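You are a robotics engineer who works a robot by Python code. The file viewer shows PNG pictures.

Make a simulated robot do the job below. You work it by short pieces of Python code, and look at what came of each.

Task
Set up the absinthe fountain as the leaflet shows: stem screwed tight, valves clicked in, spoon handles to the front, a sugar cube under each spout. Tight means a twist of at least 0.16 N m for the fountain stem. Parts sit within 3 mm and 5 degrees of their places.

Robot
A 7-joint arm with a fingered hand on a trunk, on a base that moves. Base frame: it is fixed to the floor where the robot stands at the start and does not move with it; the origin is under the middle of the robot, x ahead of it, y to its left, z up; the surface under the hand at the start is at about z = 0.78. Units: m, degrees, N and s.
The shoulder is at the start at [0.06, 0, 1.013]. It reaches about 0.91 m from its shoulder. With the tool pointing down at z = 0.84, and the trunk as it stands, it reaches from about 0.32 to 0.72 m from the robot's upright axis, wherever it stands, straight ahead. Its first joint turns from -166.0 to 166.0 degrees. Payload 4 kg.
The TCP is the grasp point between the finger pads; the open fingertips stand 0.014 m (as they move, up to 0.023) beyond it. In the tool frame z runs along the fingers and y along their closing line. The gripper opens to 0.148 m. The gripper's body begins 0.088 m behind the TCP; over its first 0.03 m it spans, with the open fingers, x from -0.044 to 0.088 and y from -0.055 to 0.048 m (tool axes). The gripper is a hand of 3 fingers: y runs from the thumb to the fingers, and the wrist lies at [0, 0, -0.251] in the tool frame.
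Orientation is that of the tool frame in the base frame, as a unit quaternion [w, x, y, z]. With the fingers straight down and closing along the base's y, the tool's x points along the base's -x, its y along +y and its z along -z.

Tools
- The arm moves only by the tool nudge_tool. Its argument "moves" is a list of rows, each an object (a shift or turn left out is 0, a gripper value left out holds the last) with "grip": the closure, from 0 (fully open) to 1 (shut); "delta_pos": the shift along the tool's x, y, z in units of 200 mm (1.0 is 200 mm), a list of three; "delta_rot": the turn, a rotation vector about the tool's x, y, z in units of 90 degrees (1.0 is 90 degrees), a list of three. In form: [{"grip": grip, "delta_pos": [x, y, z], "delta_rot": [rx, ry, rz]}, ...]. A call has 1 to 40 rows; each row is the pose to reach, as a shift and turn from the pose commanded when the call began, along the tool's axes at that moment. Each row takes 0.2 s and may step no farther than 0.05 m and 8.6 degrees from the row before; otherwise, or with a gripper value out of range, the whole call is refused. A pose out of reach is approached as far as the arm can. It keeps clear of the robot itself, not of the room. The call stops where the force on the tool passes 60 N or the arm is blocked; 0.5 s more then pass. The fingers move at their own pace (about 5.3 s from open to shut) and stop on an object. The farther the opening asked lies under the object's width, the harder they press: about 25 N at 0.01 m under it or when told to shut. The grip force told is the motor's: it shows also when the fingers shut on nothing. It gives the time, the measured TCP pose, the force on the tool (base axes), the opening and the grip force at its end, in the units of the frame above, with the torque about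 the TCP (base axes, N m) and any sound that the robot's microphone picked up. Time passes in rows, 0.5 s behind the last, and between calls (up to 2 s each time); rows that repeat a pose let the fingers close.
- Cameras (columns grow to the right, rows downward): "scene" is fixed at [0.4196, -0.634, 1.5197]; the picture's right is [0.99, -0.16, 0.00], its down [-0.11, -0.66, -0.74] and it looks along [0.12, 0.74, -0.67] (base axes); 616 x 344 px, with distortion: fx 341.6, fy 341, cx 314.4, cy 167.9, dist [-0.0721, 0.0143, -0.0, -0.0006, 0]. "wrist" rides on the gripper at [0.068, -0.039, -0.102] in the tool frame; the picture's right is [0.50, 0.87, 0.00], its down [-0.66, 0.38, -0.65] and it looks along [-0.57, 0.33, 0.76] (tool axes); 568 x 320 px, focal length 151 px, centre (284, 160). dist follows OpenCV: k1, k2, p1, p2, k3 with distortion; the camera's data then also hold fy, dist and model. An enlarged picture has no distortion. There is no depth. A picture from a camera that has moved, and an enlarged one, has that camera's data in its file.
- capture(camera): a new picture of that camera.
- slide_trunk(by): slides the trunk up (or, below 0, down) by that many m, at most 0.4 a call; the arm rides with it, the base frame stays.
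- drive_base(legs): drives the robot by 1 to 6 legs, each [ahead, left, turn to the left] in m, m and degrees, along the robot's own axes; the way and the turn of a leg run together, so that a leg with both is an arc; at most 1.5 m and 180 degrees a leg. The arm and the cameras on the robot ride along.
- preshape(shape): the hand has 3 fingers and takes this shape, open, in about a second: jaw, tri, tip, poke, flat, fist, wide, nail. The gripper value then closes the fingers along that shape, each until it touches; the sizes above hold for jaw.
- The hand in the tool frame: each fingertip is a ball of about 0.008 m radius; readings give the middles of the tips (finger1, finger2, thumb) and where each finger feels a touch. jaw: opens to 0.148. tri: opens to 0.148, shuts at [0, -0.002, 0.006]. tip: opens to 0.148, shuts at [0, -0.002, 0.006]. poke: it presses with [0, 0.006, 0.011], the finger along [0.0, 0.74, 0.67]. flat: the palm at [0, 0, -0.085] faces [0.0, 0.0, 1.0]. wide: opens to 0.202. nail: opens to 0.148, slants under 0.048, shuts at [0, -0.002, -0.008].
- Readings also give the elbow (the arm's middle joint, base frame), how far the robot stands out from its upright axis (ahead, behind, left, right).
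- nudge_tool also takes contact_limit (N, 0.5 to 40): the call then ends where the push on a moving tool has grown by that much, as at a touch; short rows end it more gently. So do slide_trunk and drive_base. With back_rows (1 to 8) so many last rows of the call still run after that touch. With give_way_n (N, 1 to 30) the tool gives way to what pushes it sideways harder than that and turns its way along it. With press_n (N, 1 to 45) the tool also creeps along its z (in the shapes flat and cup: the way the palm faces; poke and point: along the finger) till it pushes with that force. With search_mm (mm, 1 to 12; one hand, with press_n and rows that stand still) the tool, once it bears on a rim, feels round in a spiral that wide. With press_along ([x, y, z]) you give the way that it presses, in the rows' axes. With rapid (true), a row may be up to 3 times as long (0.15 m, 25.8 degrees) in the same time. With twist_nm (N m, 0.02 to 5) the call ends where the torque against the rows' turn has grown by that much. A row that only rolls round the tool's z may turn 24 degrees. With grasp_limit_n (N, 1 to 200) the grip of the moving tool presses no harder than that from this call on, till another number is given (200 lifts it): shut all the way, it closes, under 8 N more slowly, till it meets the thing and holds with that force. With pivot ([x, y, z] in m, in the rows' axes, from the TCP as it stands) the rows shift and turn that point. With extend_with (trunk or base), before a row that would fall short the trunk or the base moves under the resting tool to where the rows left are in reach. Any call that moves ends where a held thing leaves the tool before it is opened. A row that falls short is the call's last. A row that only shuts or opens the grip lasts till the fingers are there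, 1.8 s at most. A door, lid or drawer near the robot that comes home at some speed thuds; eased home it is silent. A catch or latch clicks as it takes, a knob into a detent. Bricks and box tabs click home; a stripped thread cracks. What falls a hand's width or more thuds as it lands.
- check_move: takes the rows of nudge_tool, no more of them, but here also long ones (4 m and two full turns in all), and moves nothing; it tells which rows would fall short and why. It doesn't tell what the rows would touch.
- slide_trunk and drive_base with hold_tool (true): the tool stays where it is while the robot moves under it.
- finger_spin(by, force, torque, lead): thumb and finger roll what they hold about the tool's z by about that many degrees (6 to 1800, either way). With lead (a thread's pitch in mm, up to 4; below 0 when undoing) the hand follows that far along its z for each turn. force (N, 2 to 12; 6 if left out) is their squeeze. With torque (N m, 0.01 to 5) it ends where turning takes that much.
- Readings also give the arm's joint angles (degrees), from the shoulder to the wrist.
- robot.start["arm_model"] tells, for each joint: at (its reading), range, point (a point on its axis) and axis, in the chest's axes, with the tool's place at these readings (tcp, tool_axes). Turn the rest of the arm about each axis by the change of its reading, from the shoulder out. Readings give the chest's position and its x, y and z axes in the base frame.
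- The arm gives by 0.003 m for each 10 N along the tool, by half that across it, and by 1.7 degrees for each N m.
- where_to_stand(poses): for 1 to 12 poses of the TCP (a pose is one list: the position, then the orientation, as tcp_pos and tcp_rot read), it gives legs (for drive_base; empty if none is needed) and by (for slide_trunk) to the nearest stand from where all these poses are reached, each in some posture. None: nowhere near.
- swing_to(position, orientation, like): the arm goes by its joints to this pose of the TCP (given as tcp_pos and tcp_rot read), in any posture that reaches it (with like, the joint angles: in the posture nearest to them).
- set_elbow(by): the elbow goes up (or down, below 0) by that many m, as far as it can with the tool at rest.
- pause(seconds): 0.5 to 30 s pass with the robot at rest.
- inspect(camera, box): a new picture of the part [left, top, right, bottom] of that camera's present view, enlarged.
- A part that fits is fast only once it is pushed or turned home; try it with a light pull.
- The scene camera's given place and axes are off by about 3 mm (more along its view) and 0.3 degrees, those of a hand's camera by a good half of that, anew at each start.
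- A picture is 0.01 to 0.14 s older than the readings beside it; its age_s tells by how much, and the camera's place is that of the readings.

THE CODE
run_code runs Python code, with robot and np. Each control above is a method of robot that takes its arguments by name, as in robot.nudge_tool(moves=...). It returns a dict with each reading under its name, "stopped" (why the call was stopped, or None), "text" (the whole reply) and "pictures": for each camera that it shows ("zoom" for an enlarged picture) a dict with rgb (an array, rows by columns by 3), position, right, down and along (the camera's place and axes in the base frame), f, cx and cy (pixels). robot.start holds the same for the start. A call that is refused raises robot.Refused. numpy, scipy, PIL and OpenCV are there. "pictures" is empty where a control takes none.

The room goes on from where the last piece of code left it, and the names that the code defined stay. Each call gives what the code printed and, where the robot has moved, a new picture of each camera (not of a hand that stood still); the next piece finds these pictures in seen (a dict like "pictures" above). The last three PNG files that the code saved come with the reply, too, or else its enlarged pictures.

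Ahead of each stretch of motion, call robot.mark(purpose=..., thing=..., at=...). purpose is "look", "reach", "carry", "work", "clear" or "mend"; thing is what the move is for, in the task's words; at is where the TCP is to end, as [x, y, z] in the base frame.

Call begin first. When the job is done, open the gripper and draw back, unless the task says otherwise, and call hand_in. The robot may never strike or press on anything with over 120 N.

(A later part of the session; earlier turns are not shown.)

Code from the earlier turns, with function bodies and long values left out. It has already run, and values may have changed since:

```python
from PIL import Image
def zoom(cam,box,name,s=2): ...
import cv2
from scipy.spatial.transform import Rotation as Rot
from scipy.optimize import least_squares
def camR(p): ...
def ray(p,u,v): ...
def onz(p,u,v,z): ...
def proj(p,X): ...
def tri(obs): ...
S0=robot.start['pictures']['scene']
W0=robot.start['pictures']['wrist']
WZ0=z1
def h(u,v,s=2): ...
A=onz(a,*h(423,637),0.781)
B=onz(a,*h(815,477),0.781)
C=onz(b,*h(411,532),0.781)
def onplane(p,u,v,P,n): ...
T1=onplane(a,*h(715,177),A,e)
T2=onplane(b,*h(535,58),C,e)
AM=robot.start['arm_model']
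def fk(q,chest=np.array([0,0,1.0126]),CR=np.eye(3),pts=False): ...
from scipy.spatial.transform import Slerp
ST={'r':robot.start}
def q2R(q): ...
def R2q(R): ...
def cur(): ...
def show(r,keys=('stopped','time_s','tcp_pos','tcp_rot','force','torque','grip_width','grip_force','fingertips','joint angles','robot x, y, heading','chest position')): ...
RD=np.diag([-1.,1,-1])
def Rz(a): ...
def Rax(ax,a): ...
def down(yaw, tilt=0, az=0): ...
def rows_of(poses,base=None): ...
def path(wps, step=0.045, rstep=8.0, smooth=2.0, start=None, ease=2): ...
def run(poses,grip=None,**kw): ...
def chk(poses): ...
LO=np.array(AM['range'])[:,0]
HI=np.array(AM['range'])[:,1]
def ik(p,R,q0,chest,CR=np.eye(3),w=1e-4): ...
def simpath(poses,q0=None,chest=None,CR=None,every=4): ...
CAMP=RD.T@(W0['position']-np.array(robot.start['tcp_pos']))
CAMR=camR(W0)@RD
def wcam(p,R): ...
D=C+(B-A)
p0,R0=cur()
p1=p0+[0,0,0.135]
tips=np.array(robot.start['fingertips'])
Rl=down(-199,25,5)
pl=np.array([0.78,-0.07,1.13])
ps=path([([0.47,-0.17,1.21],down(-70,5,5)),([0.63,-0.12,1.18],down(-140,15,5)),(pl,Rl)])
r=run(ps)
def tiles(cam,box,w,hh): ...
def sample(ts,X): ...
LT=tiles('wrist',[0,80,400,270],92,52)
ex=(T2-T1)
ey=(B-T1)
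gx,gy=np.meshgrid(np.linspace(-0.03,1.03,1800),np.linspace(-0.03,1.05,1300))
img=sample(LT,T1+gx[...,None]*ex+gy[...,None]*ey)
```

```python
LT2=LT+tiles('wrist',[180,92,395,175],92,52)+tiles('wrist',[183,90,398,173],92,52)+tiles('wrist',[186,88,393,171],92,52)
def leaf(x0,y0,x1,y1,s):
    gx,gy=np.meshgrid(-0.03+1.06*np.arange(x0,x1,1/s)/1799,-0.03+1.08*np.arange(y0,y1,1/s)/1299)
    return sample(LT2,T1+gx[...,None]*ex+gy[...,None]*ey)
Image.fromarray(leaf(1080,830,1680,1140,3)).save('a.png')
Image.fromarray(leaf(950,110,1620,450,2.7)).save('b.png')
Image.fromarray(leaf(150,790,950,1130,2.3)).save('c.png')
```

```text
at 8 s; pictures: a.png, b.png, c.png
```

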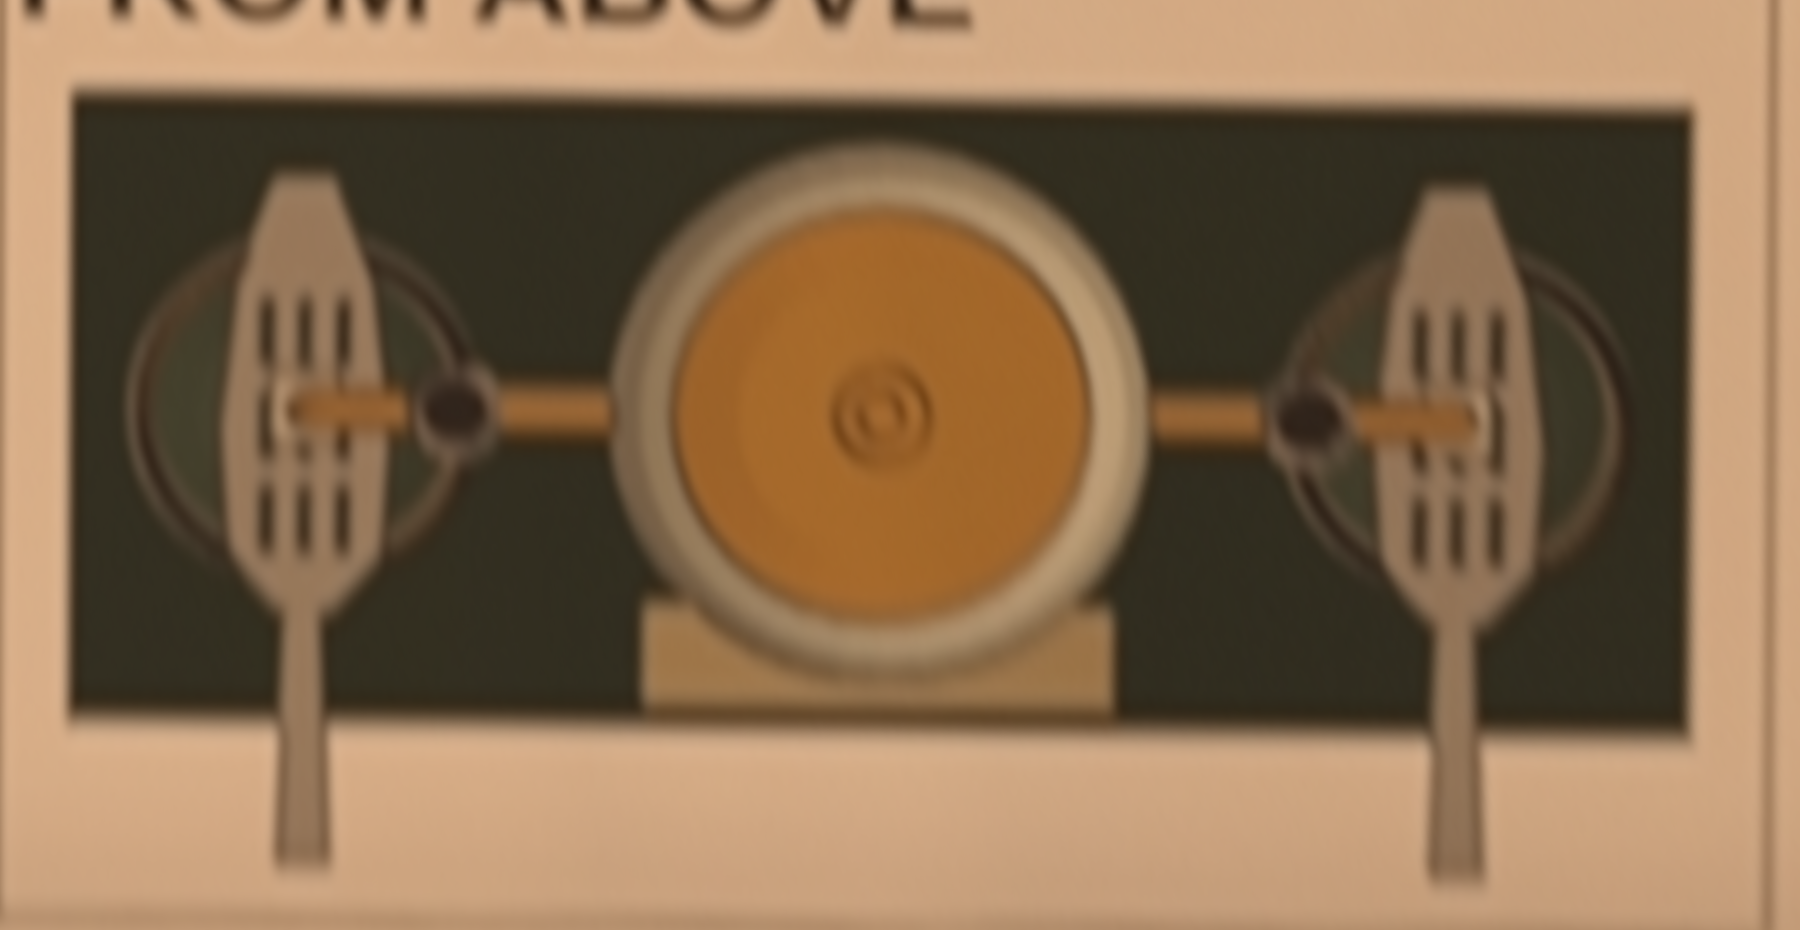

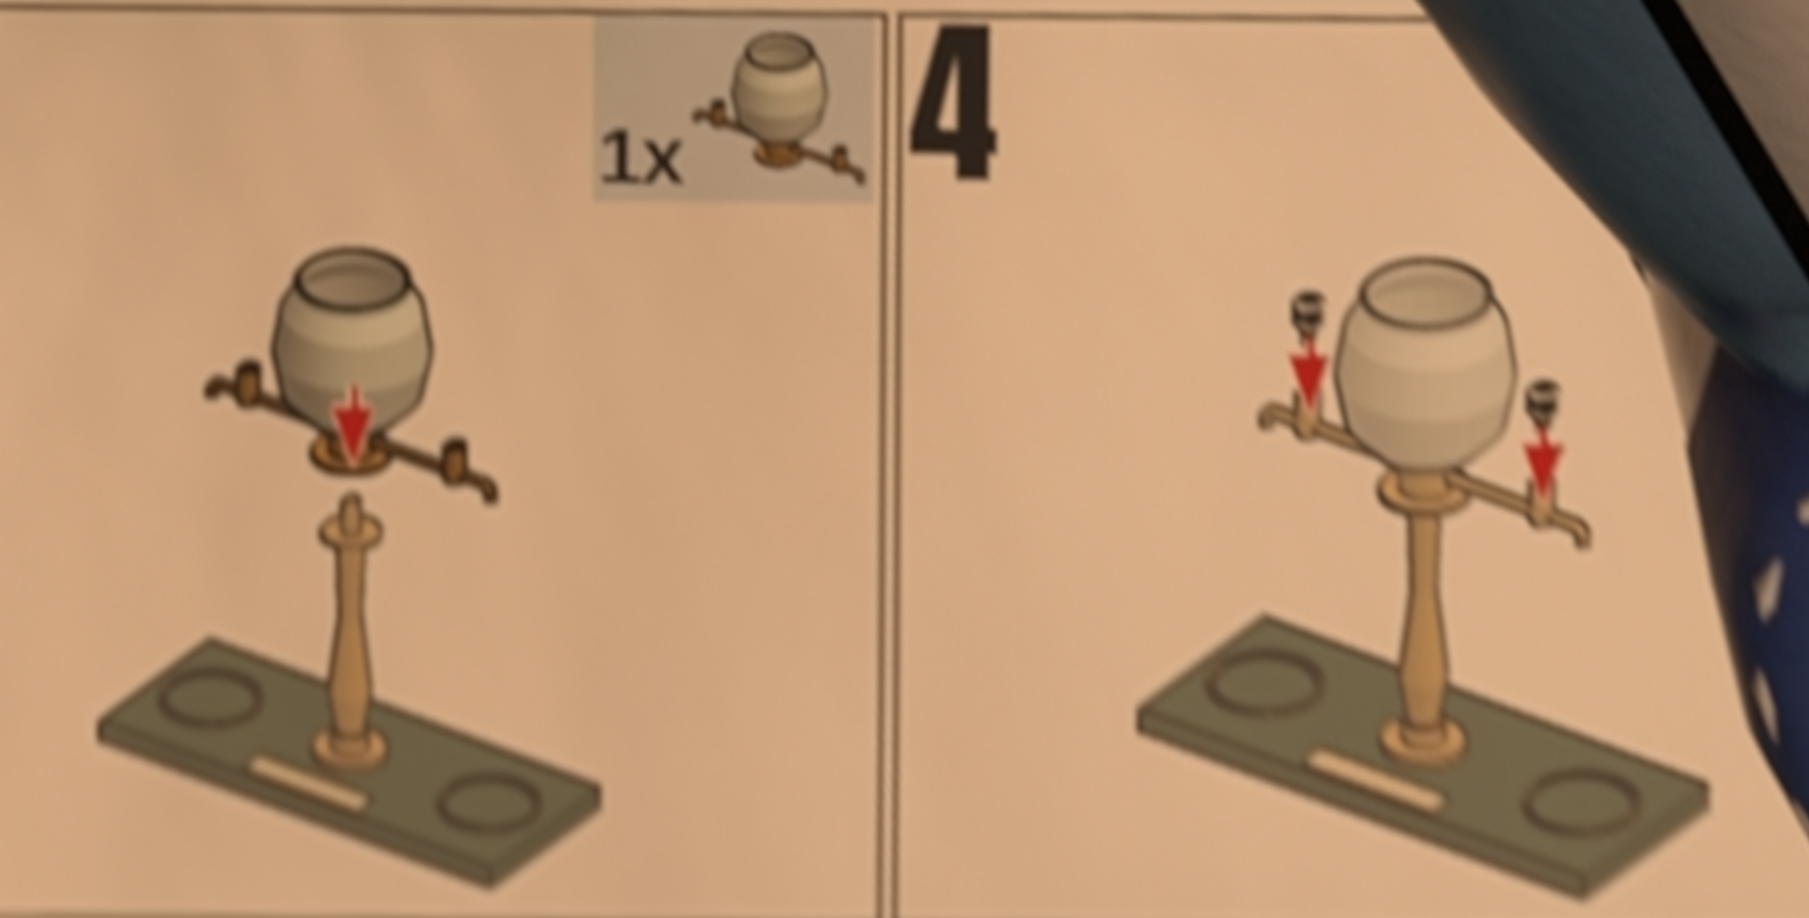

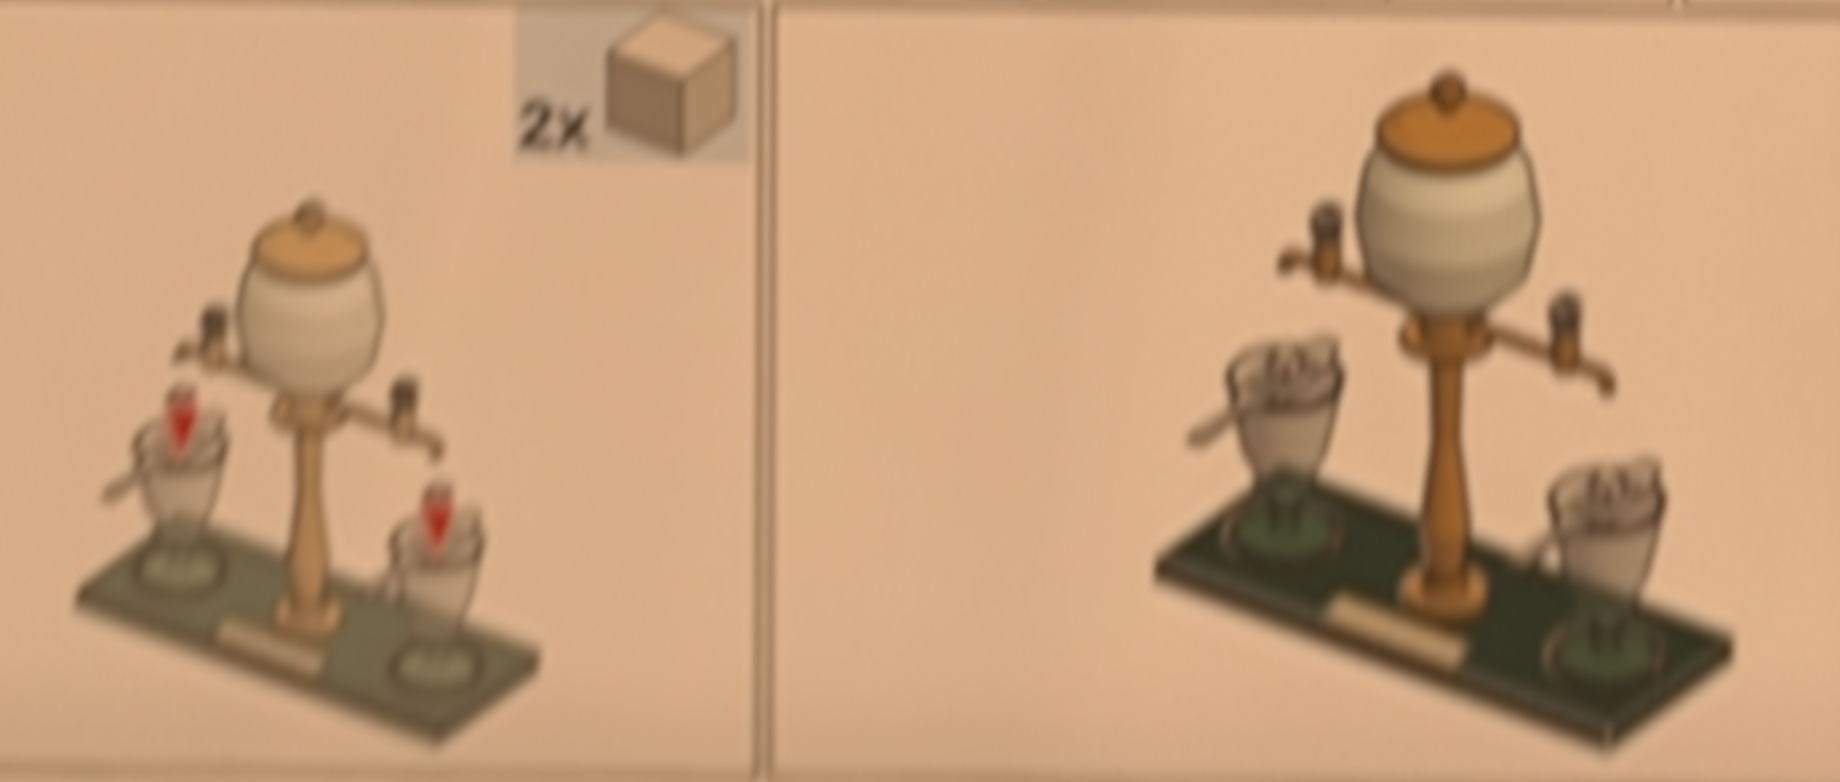

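```python
import time,pickle
t0=time.time()
SM0=tiles('scene',[200,50,400,340],100,56)
WM1=tiles('wrist',[0,70,568,275],92,52)
print(len(SM0),len(WM1),time.time()-t0,SM0[0]['f'])
def vcam(ts,X,size,W=900,H=900,up=(0,0,1)):
    o=np.array(ts[0]['position'],float);al=np.array(X,float)-o;d=np.linalg.norm(al);al/=d
    rt=np.cross(al,up);rt/=np.linalg.norm(rt);dn=np.cross(al,rt);f=H*d/size
    u,v=np.meshgrid((np.arange(W)-W/2)/f,(np.arange(H)-H/2)/f)
    img=sample(ts,o+al+u[...,None]*rt+v[...,None]*dn)
    return dict(rgb=img,position=o,right=rt,down=dn,along=al,f=f,cx=W/2,cy=H/2)
def save(ims,name):
    ims=[i['rgb'] if isinstance(i,dict) else i for i in ims];H=max(i.shape[0] for i in ims)
    Image.fromarray(np.hstack([np.pad(i,((0,H-i.shape[0]),(0,0),(0,0))) for i in ims])).save(name)
v1=vcam(WM1,[0.64,0.42,0.85],0.35,1400,900);save([v1],'a.png')
v2=vcam(WM1,[0.48,-0.07,0.8],0.32,1600,900,up=(-1,-.2,0));save([v2],'b.png')
v3=vcam(WM1,[0.83,-0.7,0.8],0.35,1000,700);save([v3],'c.png')
```

```text
18 35 28.418930768966675 2047.6
at 8 s; pictures: a.png, b.png, c.png
```

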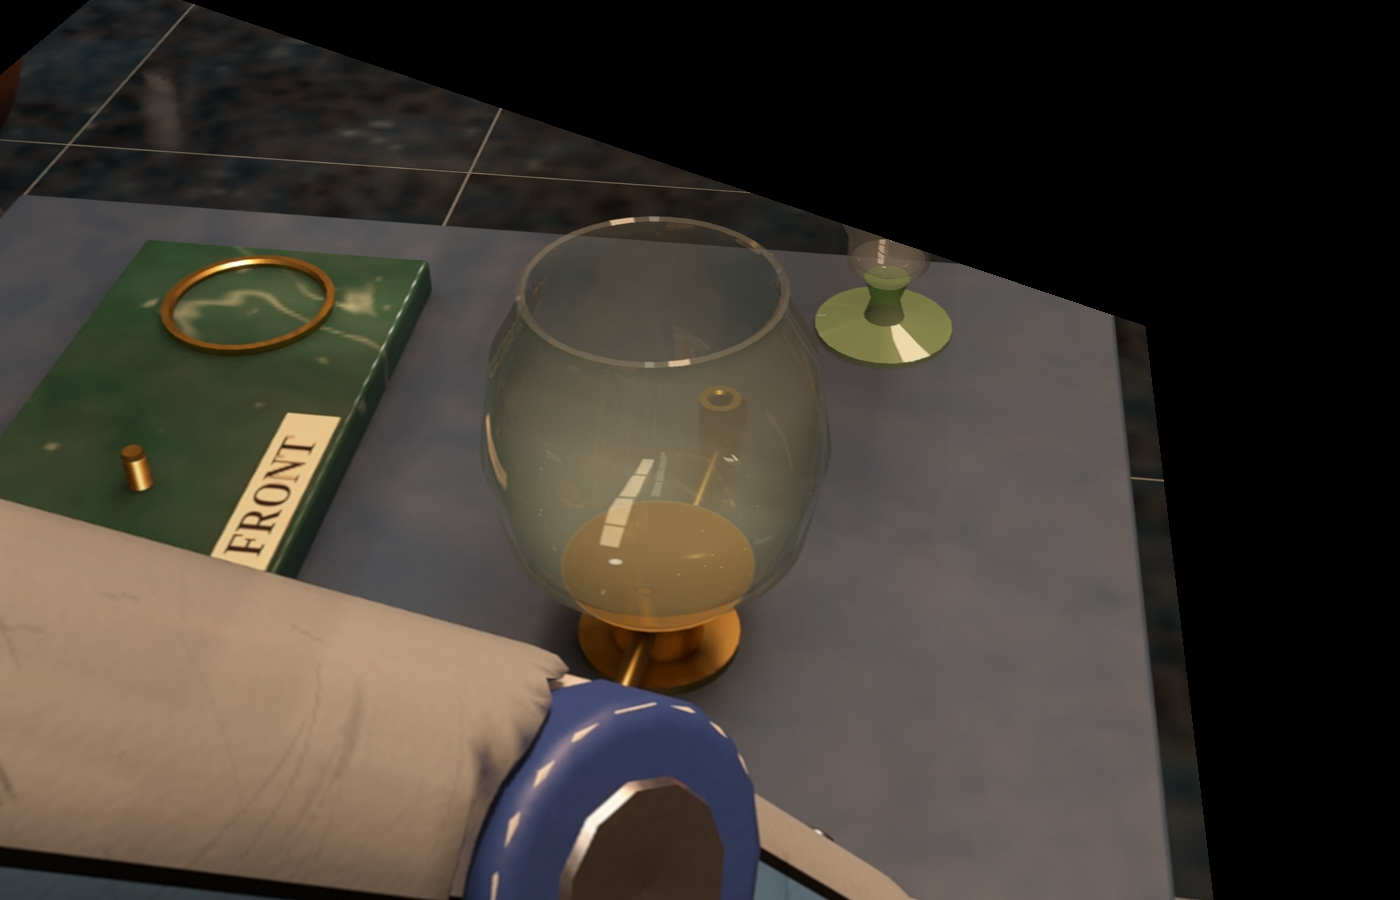

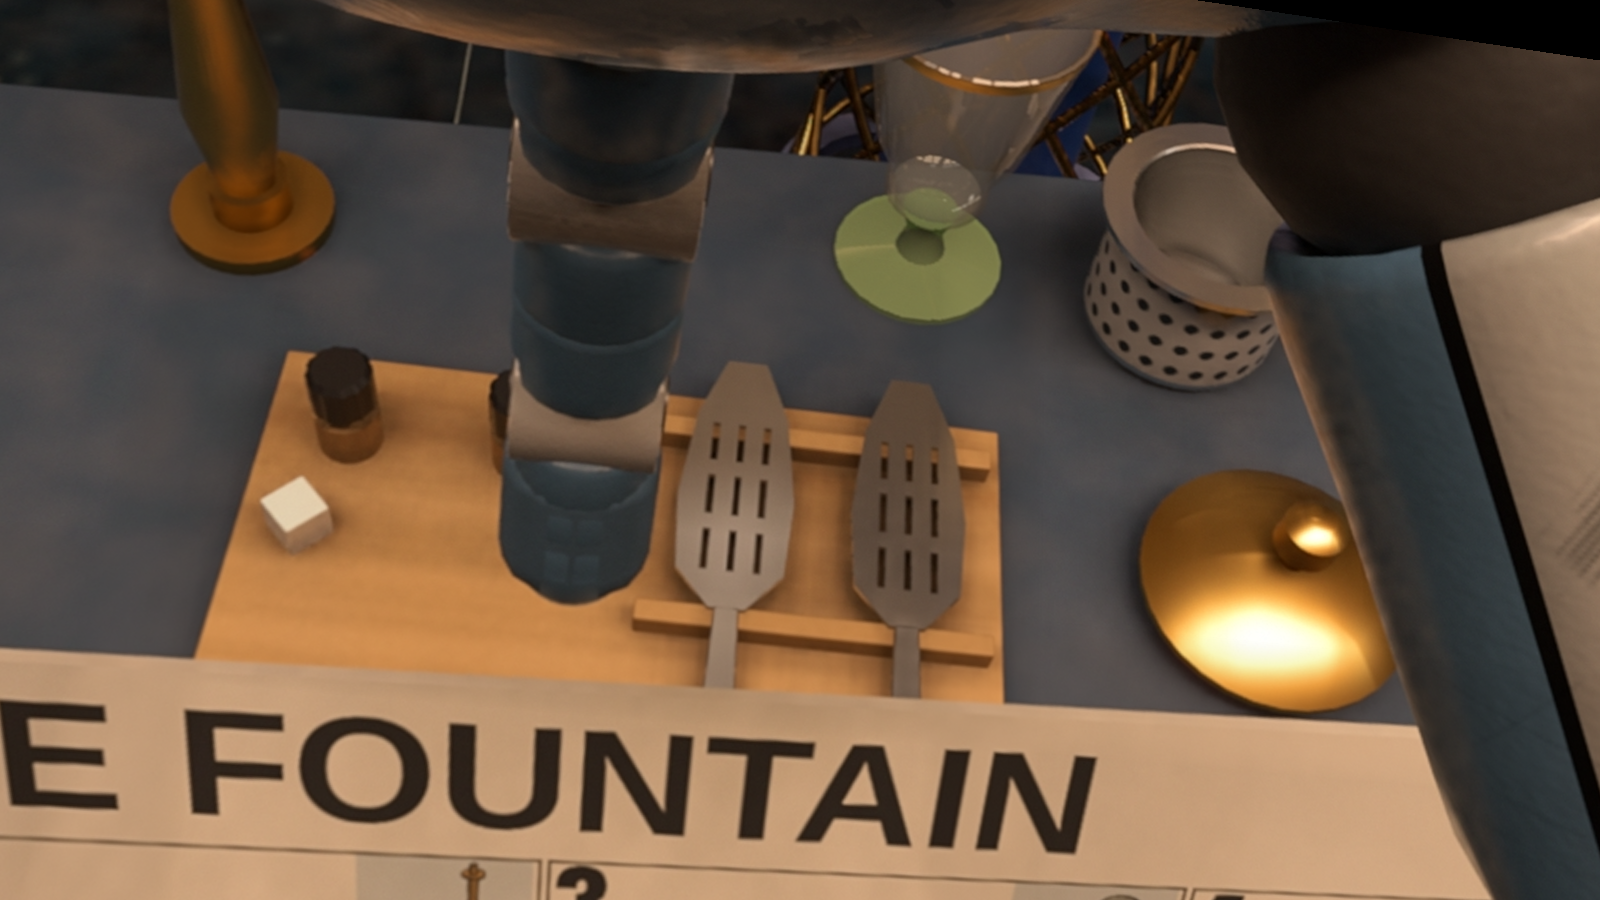

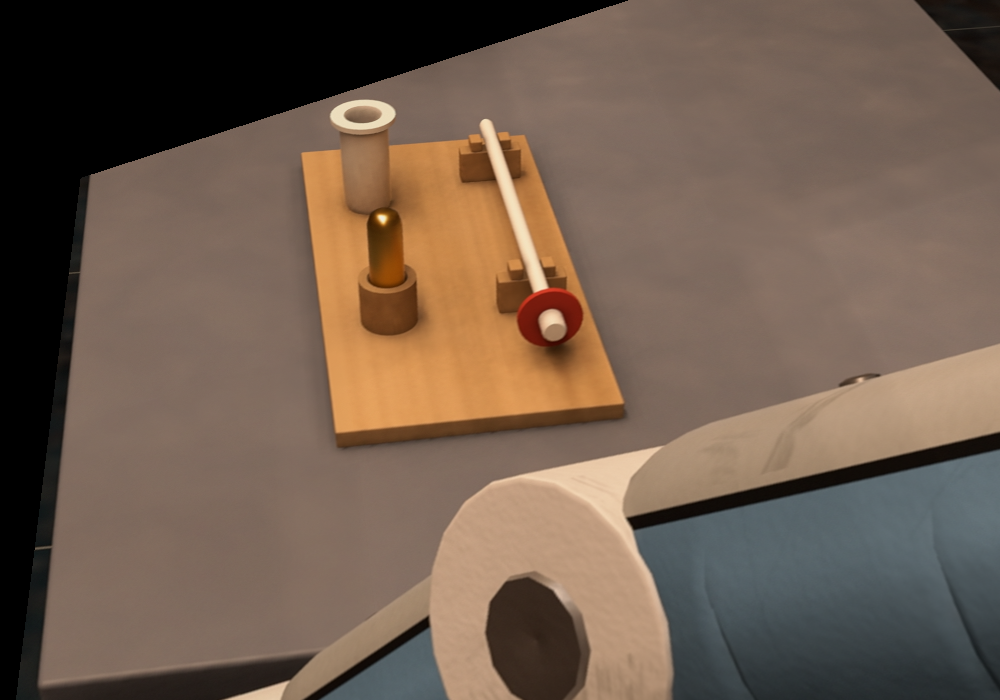

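```python
s1=vcam(SM0,[0.53,0.42,0.83],0.33,1700,1100);save([s1],'a.png')
s2=vcam(SM0,[0.48,0.0,0.8],0.28,1500,1100);save([s2],'b.png')
s3=vcam(SM0,[0.5,-0.27,0.85],0.25,1300,1100);save([s3],'c.png')
```

```text
at 8 s; pictures: a.png, b.png, c.png
```

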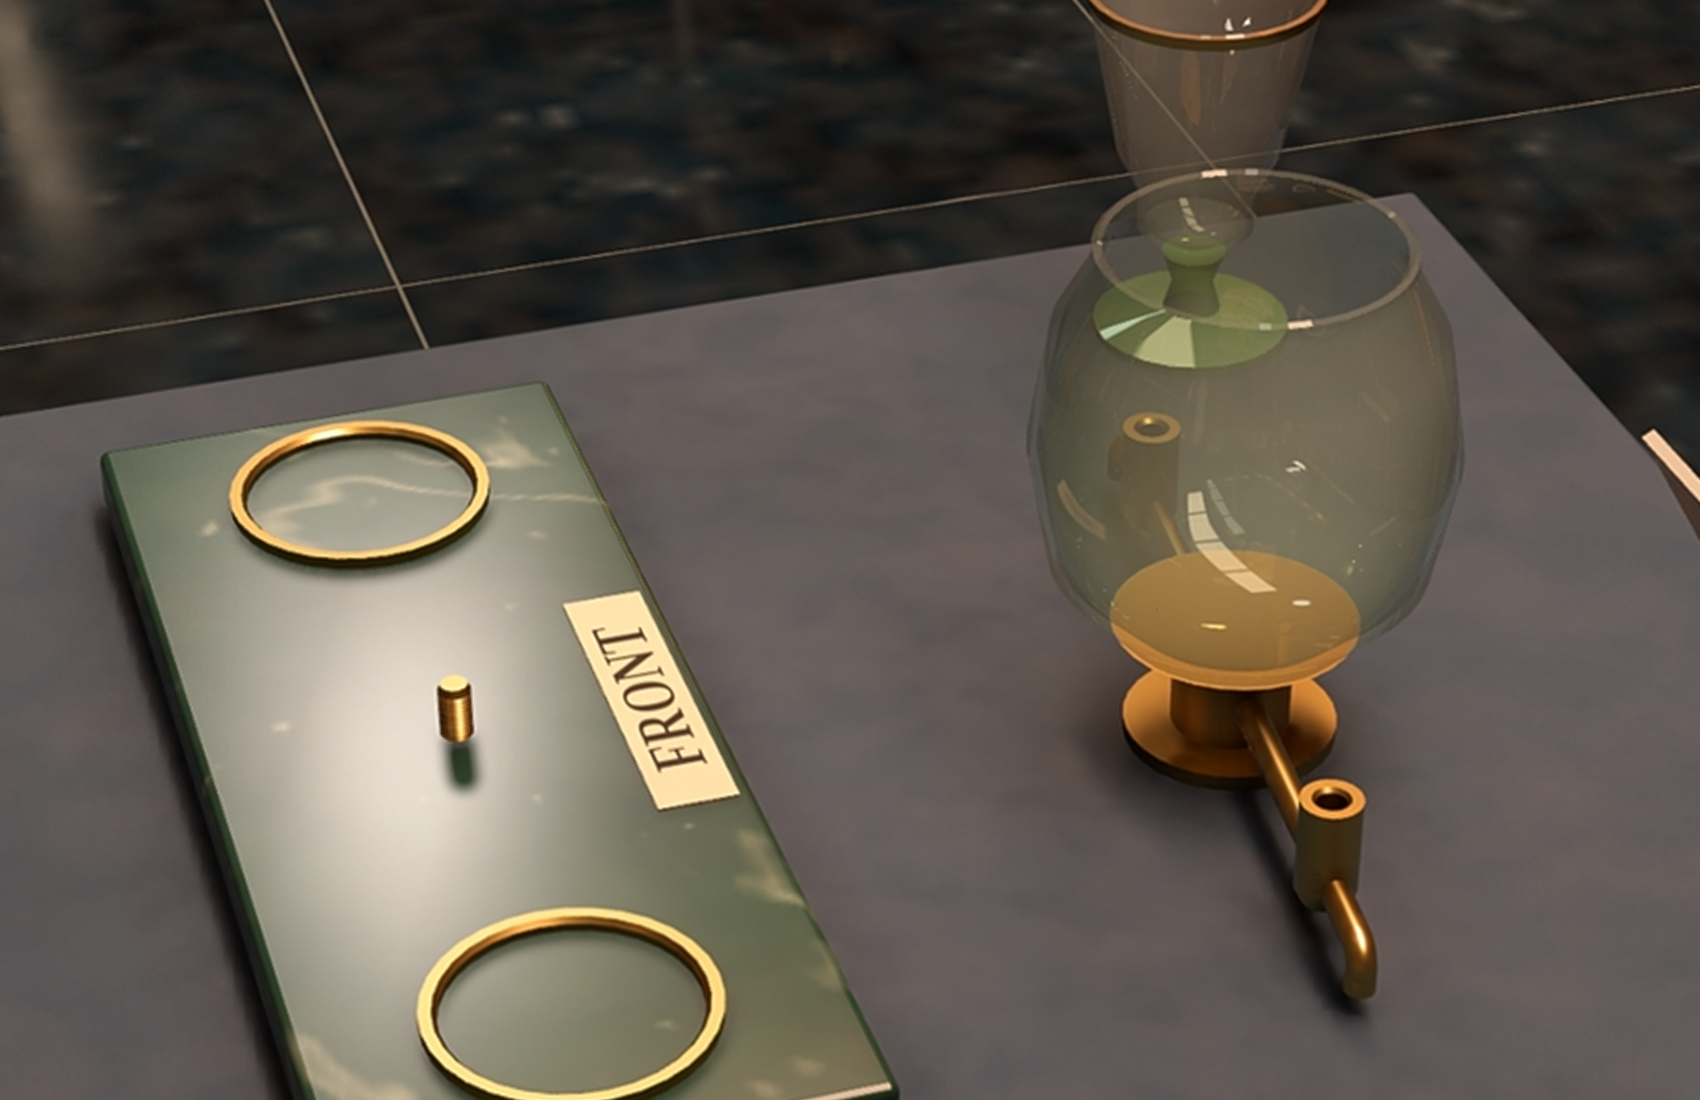

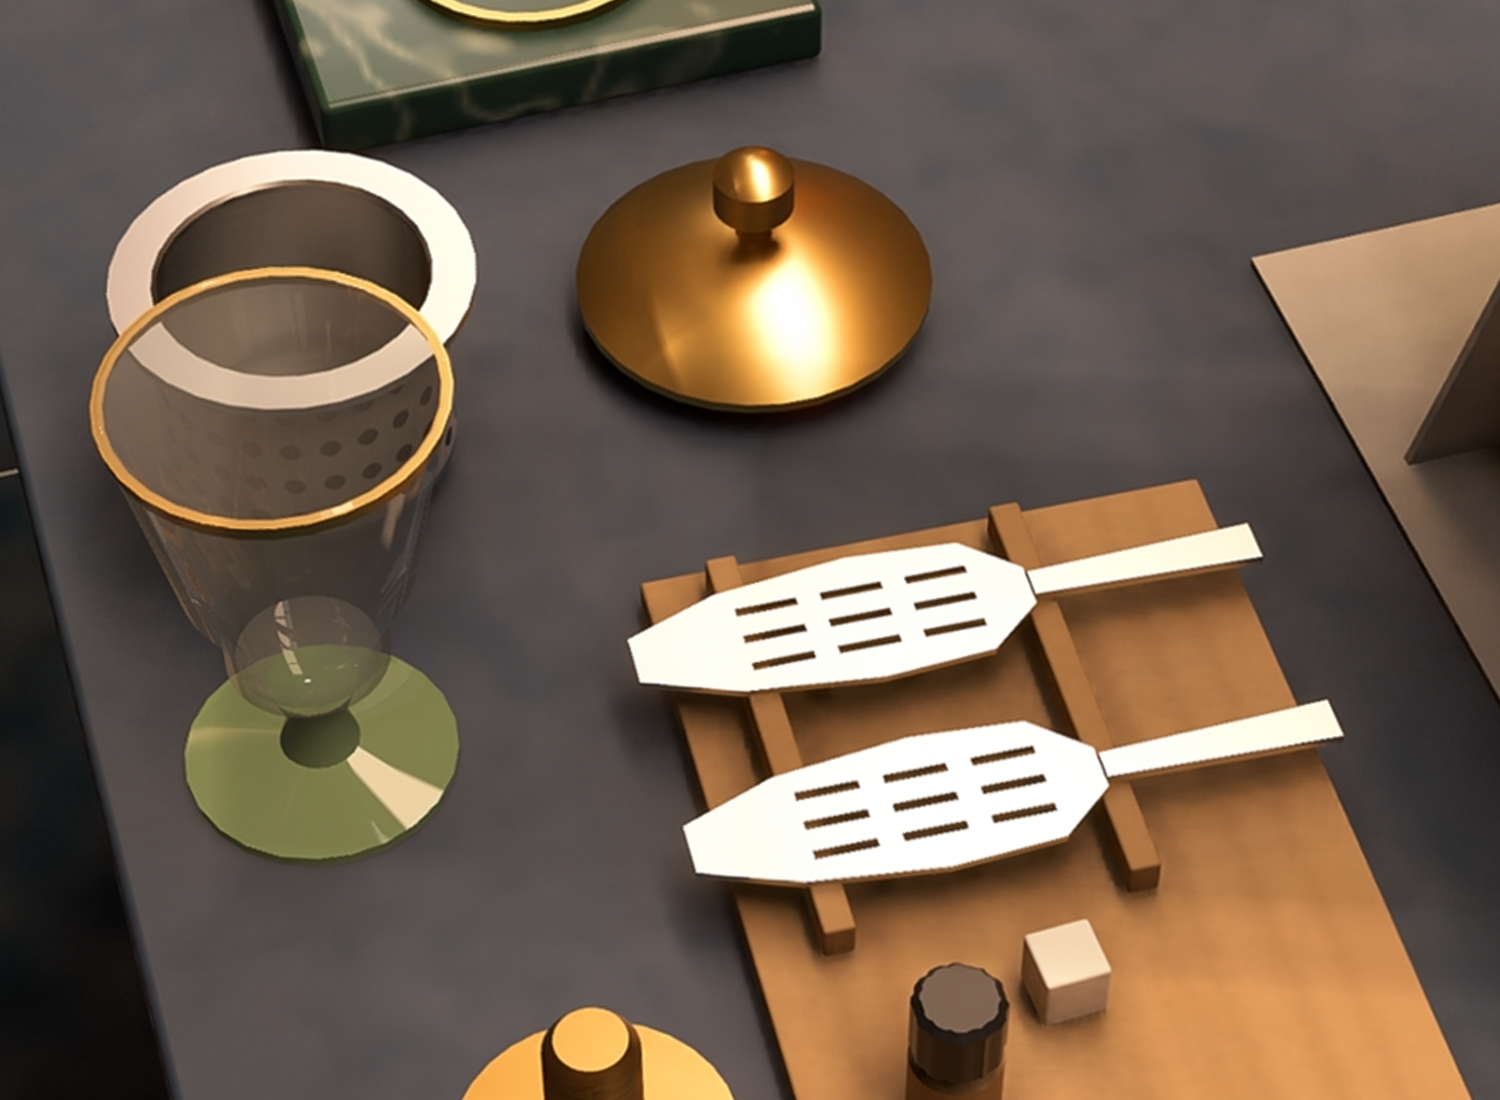

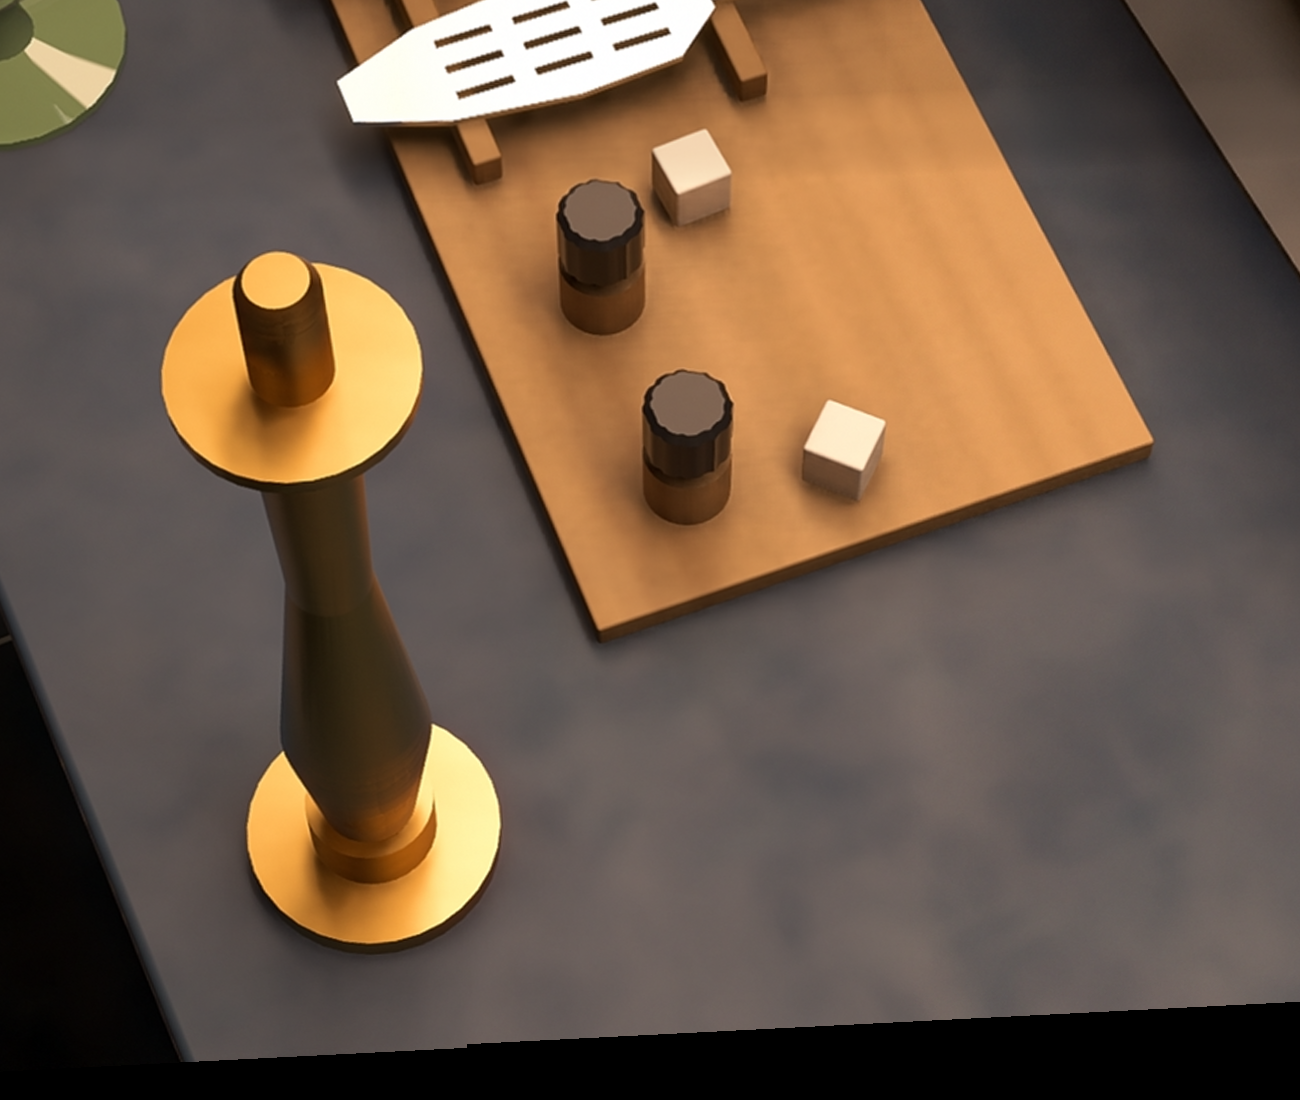

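```python
def lite(p): return {k:v for k,v in p.items() if k!='rgb'}
OBS=[]  # (name, shot id, origin, dir)
SHOT={'S':lite(SM0[0]),'W1':lite(WM1[0]),'W0':lite(W0)}
def addobs(name,sid,p,u,v,sig=0.0005): o,d=ray(p,u,v);OBS.append((name,sid,o,d,sig))
for n,sv,su,wv,wu in [('stud',s1,(454,684),v1,(132,451)),('lab1',s1,(563,603),v1,(287,413)),('lab2',s1,(640,591),v1,(341,417)),('sockF0',s1,(1151,428),v1,(720,398)),
  ('spA',s2,(925,801),v2,(736,496)),('spB',s2,(860,615),v2,(909,515)),('c1a',s3,(830,401),v2,(329,510)),('c1b',s3,(886,420),v2,(288,538)),('c1c',s3,(861,469),v2,(261,505)),('c1d',s3,(804,449),v2,(302,477)),
  ('bd1',s3,(598,631),v2,(289,351)),('bd2',s2,(641,583),v2,(997,433)),('valve1',s3,(688,403),v2,(339,370))]:
    addobs(n,'S',sv,*su);addobs(n,'W1',wv,*wu,0.001);print(n,tri([(sv,*su),(wv,*wu)]))
CAL={'S':np.zeros(6),'W':np.zeros(6)}
def corr(sid,cal=None,shot=None):
    cal=cal or CAL
    if sid=='S': x=cal['S'];return x[:3],Rot.from_rotvec(x[3:]).as_matrix()
    M=camR(shot or SHOT[sid]);x=cal['W'];y=cal.get(sid,np.zeros(6))
    return M.T@x[:3]+y[:3],Rot.from_rotvec(M.T@x[3:]+y[3:]).as_matrix()
def fix(p,sid):
    t,R=corr(sid);q=dict(p);q['position']=np.array(p['position'])+t
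    for k in('right','down','along'): q[k]=R@np.array(p[k])
    return q
PTS={}
def bundle(verbose=True,extra=None):
    names=sorted({o[0] for o in OBS if sum(k[0]==o[0] for k in OBS)>1});sids=sorted({o[1] for o in OBS}-{'S'});ob=[o for o in OBS if o[0] in names]
    X0=[]
    for n in names:
        A_=np.zeros((3,3));b_=np.zeros(3)
        for o in ob:
            if o[0]==n: M=np.eye(3)-np.outer(o[3],o[3]);A_+=M;b_+=M@o[2]
        X0.append(np.linalg.solve(A_,b_))
    keys=['S','W']+sids;nk=6*len(keys)
    sg=np.r_[[.003]*3,[.004]*3,[.0015]*3,[.003]*3,np.tile(np.r_[[.0004]*3,[.0006]*3],len(sids))]
    def un(x): return {k:x[6*i:6*i+6] for i,k in enumerate(keys)},dict(zip(names,x[nk:].reshape(-1,3)))
    def f(x):
        cal,X=un(x);cc={s:corr(s,cal) for s in ['S']+sids};res=[x[:nk]/sg]
        for n,s,o,d,sig in ob:
            t,R=cc[s];v=X[n]-o-t;res.append(np.cross(v/np.linalg.norm(v),R@d)/sig)
        if extra: res.append(np.array(extra(X)))
        return np.concatenate(res)
    s=least_squares(f,np.r_[np.zeros(nk),np.ravel(X0)],x_scale=1e-3,loss='soft_l1',f_scale=2.5)
    cal,X=un(s.x);CAL.update(cal);PTS.update(X)
    for k in keys: print(k,(cal[k][:3]*1000).round(1),np.degrees(cal[k][3:]).round(2))
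    cov=np.linalg.inv(s.jac.T@s.jac);sd=np.sqrt(np.diag(cov))[nk:].reshape(-1,3)
    rr=np.linalg.norm(s.fun[nk:nk+3*len(ob)].reshape(-1,3),axis=1)
    if verbose:
        for i,n in enumerate(names):
            if verbose is True or n in verbose: print(n,X[n].round(4),(sd[i]*1000).round(1),[round(float(r),1) for r,o in zip(rr,ob) if o[0]==n])
addobs('bd1','W0',WZ0,*h(413,203),0.002);addobs('bd2','W0',WZ0,*h(690,299),0.002);addobs('bd3','W0',WZ0,*h(378,339),0.002);addobs('bd3','S',s3,1153,441)
addobs('stemtop','W0',WZ0,*h(260,285),0.002);addobs('stemtop','S',s3,276,280)
bundle()
```

```text
stud (array([0.4096, 0.3712, 0.825 ]), [1.2, 1.2])
lab1 (array([0.4436, 0.4329, 0.8091]), [0.7, 0.7])
lab2 (array([0.4672, 0.4384, 0.8085]), [1.0, 1.0])
sockF0 (array([0.6301, 0.4745, 0.8338]), [0.4, 0.4])
spA (array([ 0.5121, -0.0884,  0.8078]), [1.8, 1.8])
spB (array([ 0.5035, -0.0294,  0.8081]), [1.7, 1.7])
c1a (array([ 0.5556, -0.215 ,  0.81  ]), [2.4, 2.4])
c1b (array([ 0.5682, -0.2233,  0.8094]), [1.9, 1.9])
c1c (array([ 0.5588, -0.2359,  0.8097]), [1.7, 1.7])
c1d (array([ 0.5461, -0.2275,  0.8106]), [2.2, 2.2])
bd1 (array([ 0.4877, -0.2574,  0.7949]), [2.4, 2.4])
bd2 (array([ 0.4507, -0.0024,  0.7954]), [1.9, 1.9])
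valve1 (array([ 0.5178, -0.2227,  0.8346]), [2.2, 2.2])
S [-2.7  0.2  0.4] [-0.03  0.26  0.07]
W [-0.9  0.5  0.5] [ 0.08 -0.    0.03]
W0 [ 0.  -0.   0.1] [ 0. -0. -0.]
W1 [ 0.   0.  -0.1] [ 0.   -0.01  0.  ]
bd1 [ 0.4832 -0.2567  0.7898] [0.8 0.8 2.9] [0.8, 0.8, 1.2]
bd2 [0.4451 0.0003 0.7892] [0.8 1.1 3.1] [0.4, 0.6, 2.0]
bd3 [ 0.6307 -0.2353  0.7915] [1.3 1.2 3.5] [0.4, 0.1]
c1a [ 0.5515 -0.2142  0.8052] [0.8 0.8 2.8] [0.5, 0.6]
c1b [ 0.5641 -0.2225  0.8047] [0.8 0.8 2.8] [0.5, 0.7]
c1c [ 0.5547 -0.2351  0.8051] [0.9 0.8 2.8] [0.8, 1.1]
c1d [ 0.5419 -0.2268  0.8059] [0.8 0.8 2.8] [0.1, 0.2]
lab1 [0.4368 0.4436 0.8005] [1.9 4.4 4.3] [0.2, 0.2]
lab2 [0.4607 0.4494 0.7996] [1.8 4.5 4.4] [0.2, 0.2]
sockF0 [0.6258 0.4889 0.8231] [1.7 5.6 4.8] [0.1, 0.1]
spA [ 0.5073 -0.0865  0.8023] [0.8 0.8 3. ] [0.2, 0.2]
spB [ 0.4985 -0.0268  0.8022] [0.8 1.  3.1] [0.2, 0.3]
stemtop [ 0.4212 -0.2954  1.0212] [1.  1.  2.1] [0.1, 0.0]
stud [0.4027 0.3801 0.8172] [1.8 3.7 4. ] [0.3, 0.4]
valve1 [ 0.5135 -0.222   0.8301] [0.8 0.8 2.7] [0.3, 0.4]
at 8 s; pictures: none, as the robot has not moved
```

```python
from scipy.ndimage import map_coordinates,gaussian_filter
def circ(c,r,a=None,R=None):
    a=np.radians(np.arange(0,360,3) if a is None else a);P=np.c_[r*np.cos(a),r*np.sin(a),0*a]
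    return np.array(c)+(P if R is None else P@R.T)
def V(ts,sid,X,size,W=700,H=700,up=(0,0,1)):
    raw=vcam(ts,X,size,W,H,up);q=fix(raw,sid);q['raw']=lite(raw);q['sid']=sid;return q
def refix(v):
    q=fix(v['raw'],v['sid']);q.update(rgb=v['rgb'],raw=v['raw'],sid=v['sid']);return q
def draw(v,curves=(),pts=(),img=None):
    im=(v['rgb'] if img is None else img).copy()
    for Cc in curves:
        for u in proj(v,Cc):
            if np.all(np.abs(u)<5000): cv2.circle(im,(int(round(u[0])),int(round(u[1]))),1,(0,255,255),-1)
    for u in pts: cv2.circle(im,(int(round(u[0])),int(round(u[1]))),1,(255,0,0),-1)
    return im
def edges(v,c,r,rng=((0,360),),w=8,R=None,thr=4,sign=0):
    # angles counted from the side facing the camera
    az=np.degrees(np.arctan2(v['position'][1]-c[1],v['position'][0]-c[0]))
    a=np.concatenate([np.arange(x,y,4.) for x,y in rng])+az
    U=proj(v,circ(c,r,a,R));T=proj(v,circ(c,r,a+.5,R))-U;N=np.c_[T[:,1],-T[:,0]];N/=np.linalg.norm(N,axis=1)[:,None]
    N*=np.sign(((U-proj(v,c))*N).sum(1))[:,None]
    im=gaussian_filter(v['rgb'].astype(float),(1.2,1.2,0));s=np.arange(-w,w+.01,.25);out=[]
    for u,n in zip(U,N):
        Q=u+s[:,None]*n;I=np.stack([map_coordinates(im[...,k],[Q[:,1],Q[:,0]],order=1) for k in range(3)],1)
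        G=np.gradient(gaussian_filter(I,(3,0)),axis=0)*4;g=np.linalg.norm(G,axis=1) if sign==0 else sign*G.sum(1)/1.7
        i=g.argmax()
        if 1<i<len(s)-2 and g[i]>thr: out.append(Q[i])
    return np.array(out).reshape(-1,2)
def fitc(vs,c,r,fixz=False,fixr=False):
    rays=[(np.array(v['position']),np.array([ray(v,*u)[1] for u in E])) for v,E in vs if len(E)]
    def f(x):
        z=c[2] if fixz else x[2];rr=r if fixr else x[3];o_=[]
        for o,d in rays:
            P=o+d*((z-o[2])/d[:,2])[:,None];o_.append(np.linalg.norm(P[:,:2]-x[:2],axis=1)-rr)
        return np.r_[np.concatenate(o_),1e-4*(x[2]-c[2]),1e-4*(x[3]-r)]*1000
    s=least_squares(f,np.r_[c,r],loss='cauchy',f_scale=0.25,x_scale=1e-3)
    return s.x[:3],s.x[3],float(np.median(np.abs(s.fun)))
def ell(v,pts,z,rng=((0,360),),w=5,**k):
    P=np.array([onz(v,*u,z) for u in pts]);c=P.mean(0);c,r,_=fitc([(v,pts)],c,np.linalg.norm(P[0]-c),fixz=True)
    E=edges(v,c,r,rng,w,**k);c,r,e=fitc([(v,E)],c,r,fixz=True);return c,r,e,E
def zaxis(v,c,xy):
    # height at which the sight line through c passes the upright axis xy
    o=np.array(v['position']);d=c-o;t=((np.array(xy)-o[:2])@d[:2])/(d[:2]@d[:2]);return o+t*d,t
f3=fix(s3,'S');f1=fix(s1,'S');f2=fix(s2,'S')
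ZT=0.782
c0,r0,e,_=ell(f3,[(248,830),(500,822),(375,943),(284,751),(435,725)],ZT+.005,((-130,130),));print('foot',c0,r0,e)
for n,pp in dict(flange=[(162,375),(422,368),(293,483),(330,264)],top=[(242,281),(309,280),(276,252),(276,309)]).items():
    c,r,e,_=ell(f3,pp,1.0);X,t=zaxis(f3,c,c0[:2]);print(n,X,r*t,e)
c,r,e=fitc([(f3,[(249,368),(333,365),(291,405),(262,394),(322,392)])],np.array([.42,-.295,1.]),.01,fixz=True);X,t=zaxis(f3,c,c0[:2]);print('peg',X,r*t)
j0,r0,e,_=ell(f1,[(1122,718),(1337,722),(1228,778),(1150,677),(1315,683)],ZT+.005,((-120,10),(50,120)));print('jar foot',j0,r0,e)
for n,pp in dict(rim=[(1091,245),(1423,252),(1257,168),(1257,331)],floor=[(1110,612),(1361,620),(1236,549),(1236,689)]).items():
    c,r,e,_=ell(f1,pp,0.9);X,t=zaxis(f1,c,j0[:2]);print(n,X,r*t,e)
def prof(v,u,xy):
    o,d=ray(v,*u);t=((np.array(xy)-o[:2])@d[:2])/(d[:2]@d[:2]);X=o+t*d;return round(float(np.linalg.norm(X[:2]-xy)),4),round(float(X[2]),4)
print([prof(f1,u,j0[:2]) for u in [(1027,445),(1464,455),(1050,313),(1455,322),(1050,578),(1427,590)]])
g0,r0,e,_=ell(f2,[(185,757),(459,742),(323,860),(320,645)],ZT+.002);print('glass foot',g0,r0,e)
c,r,e,_=ell(f2,[(90,405),(454,390),(272,267),(272,533)],0.9);X,t=zaxis(f2,c,g0[:2]);print('rim',X,r*t,e)
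print([prof(f2,u,g0[:2]) for u in [(122,490),(190,620),(395,620),(225,665),(388,665)]])
for n,pp in dict(ringF=[(230,497),(490,487),(360,421),(360,561)],ringN=[(417,1012),(727,997),(572,907),(480,1094)]).items():
    c,r,e,_=ell(f1,pp,ZT+.024);print(n,c,r,e)
print('platform',onz(S0,198,175,0.95),onz(S0,211,205,0.815),'skirt',onz(S0,242,290,0.35))
```

```text
foot [ 0.4207 -0.295   0.787 ] 0.030046254492799494 0.03333461333211024
flange [ 0.421  -0.295   0.9906] 0.024051781155896623 0.029649704097862994
top [ 0.4211 -0.295   1.0207] 0.006051566895612827 0.013511369561373162
peg [ 0.4211 -0.295   0.991 ] 0.007765869937681708
jar foot [0.6332 0.3822 0.787 ] 0.031973040146872356 0.03962238901285969
rim [0.6334 0.3821 0.9471] 0.0459264830942062 0.11442015749161052
floor [0.6333 0.3822 0.8218] 0.037006728271375015 0.06188167152734042
[(0.0623, 0.8804), (0.0628, 0.8847), (0.0566, 0.9242), (0.0571, 0.9278), (0.0547, 0.8342), (0.0556, 0.8374)]
glass foot [ 0.3623 -0.0416  0.784 ] 0.03388799366704723 0.06740425333066208
rim [ 0.3625 -0.0416  0.9113] 0.040529098186039184 0.06796683680111021
[(0.0362, 0.8893), (0.0263, 0.8406), (0.0217, 0.8295), (0.02, 0.8219), (0.0188, 0.813)]
ringF [0.3753 0.5085 0.806 ] 0.04096206332345493 0.08810725511398249
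ringN [0.4299 0.2441 0.806 ] 0.04100296960121788 0.06970872305093676
platform [0.2361 0.0145 0.95  ] [0.2394 0.0367 0.815 ] skirt [0.2577 0.0293 0.35  ]
at 8 s; pictures: none, as the robot has not moved
```

```python
def G(w): return float(np.clip(1-w/0.148,0,1))
robot.mark(purpose='reach',thing='fountain stem',at=[0.421,-0.295,0.992])
r=show(robot.preshape(shape='tip'))
ps=path([([0.63,-0.14,1.165],down(-145,13,5)),([0.48,-0.26,1.14],down(-85,2,5)),([0.421,-0.295,1.07],down(-40))])
simpath(ps,every=8)
r=run(ps,grip=G(0.085))
WM2=tiles('wrist',[150,30,420,200],92,52);SHOT['W2']=lite(WM2[0])
a=zoom('scene',[220,130,350,300],'a.png')
```

```text
stopped: None; time_s: 9.3; tcp_pos: [0.7812, -0.0706, 1.1296]; tcp_rot: [-0.055, 0.963, -0.16, 0.208]; force: [-0.2, 0.5, 0.2]; torque: [0.0, 0.0, 0.01]; grip_width: 0.1481; grip_force: 0.0; fingertips: [[0.0709, 0.0414, 0.0059], [-0.0718, 0.041, 0.0061], [0.0, -0.0816, 0.0058]]; joint angles: [-4.1, 60.0, -45.5, 31.3, 48.3, 73.5, 90.2]; robot x, y, heading: [-0.0054, 0.0025, 0.1]; chest position: [0.0004, -0.0002, 1.1478]
0 [ 0.774 -0.074  1.131] [ -5.  59. -45.  34.  48.  73.  86.] 0.0001
8 [ 0.615 -0.152  1.162] [ -7.  36. -42.  68.  31.  75.  15.] 0.0
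16 [ 0.471 -0.265  1.13 ] [  9.  26. -35.  85.  17.  73. -57.] 0.0
22 [ 0.421 -0.295  1.07 ] [  18.   25.  -28.   96.   13.   62. -100.] 0.0
stopped: None; time_s: 14.3; tcp_pos: [0.4209, -0.2948, 1.0704]; tcp_rot: [0.0, 0.343, 0.939, -0.001]; force: [-0.1, 0.3, 0.2]; torque: [0.0, 0.01, 0.0]; grip_width: 0.0852; grip_force: 0.1; fingertips: [[0.0431, 0.0252, 0.0062], [-0.043, 0.0248, 0.0063], [0.0, -0.0505, 0.006]]; joint angles: [16.7, 25.1, -29.2, 95.9, 13.6, 62.5, -100.0]; robot x, y, heading: [-0.0054, 0.0025, 0.1]; chest position: [0.0005, -0.0004, 1.1482]
   extra {"joints allow a turn about the tool's z of": [310.0, -80.0]}
a.png (346, 616, 3) {'f': 685.6, 'cx': 368.0, 'cy': 76.6}
at 14 s; pictures: scene, wrist, a.png
```

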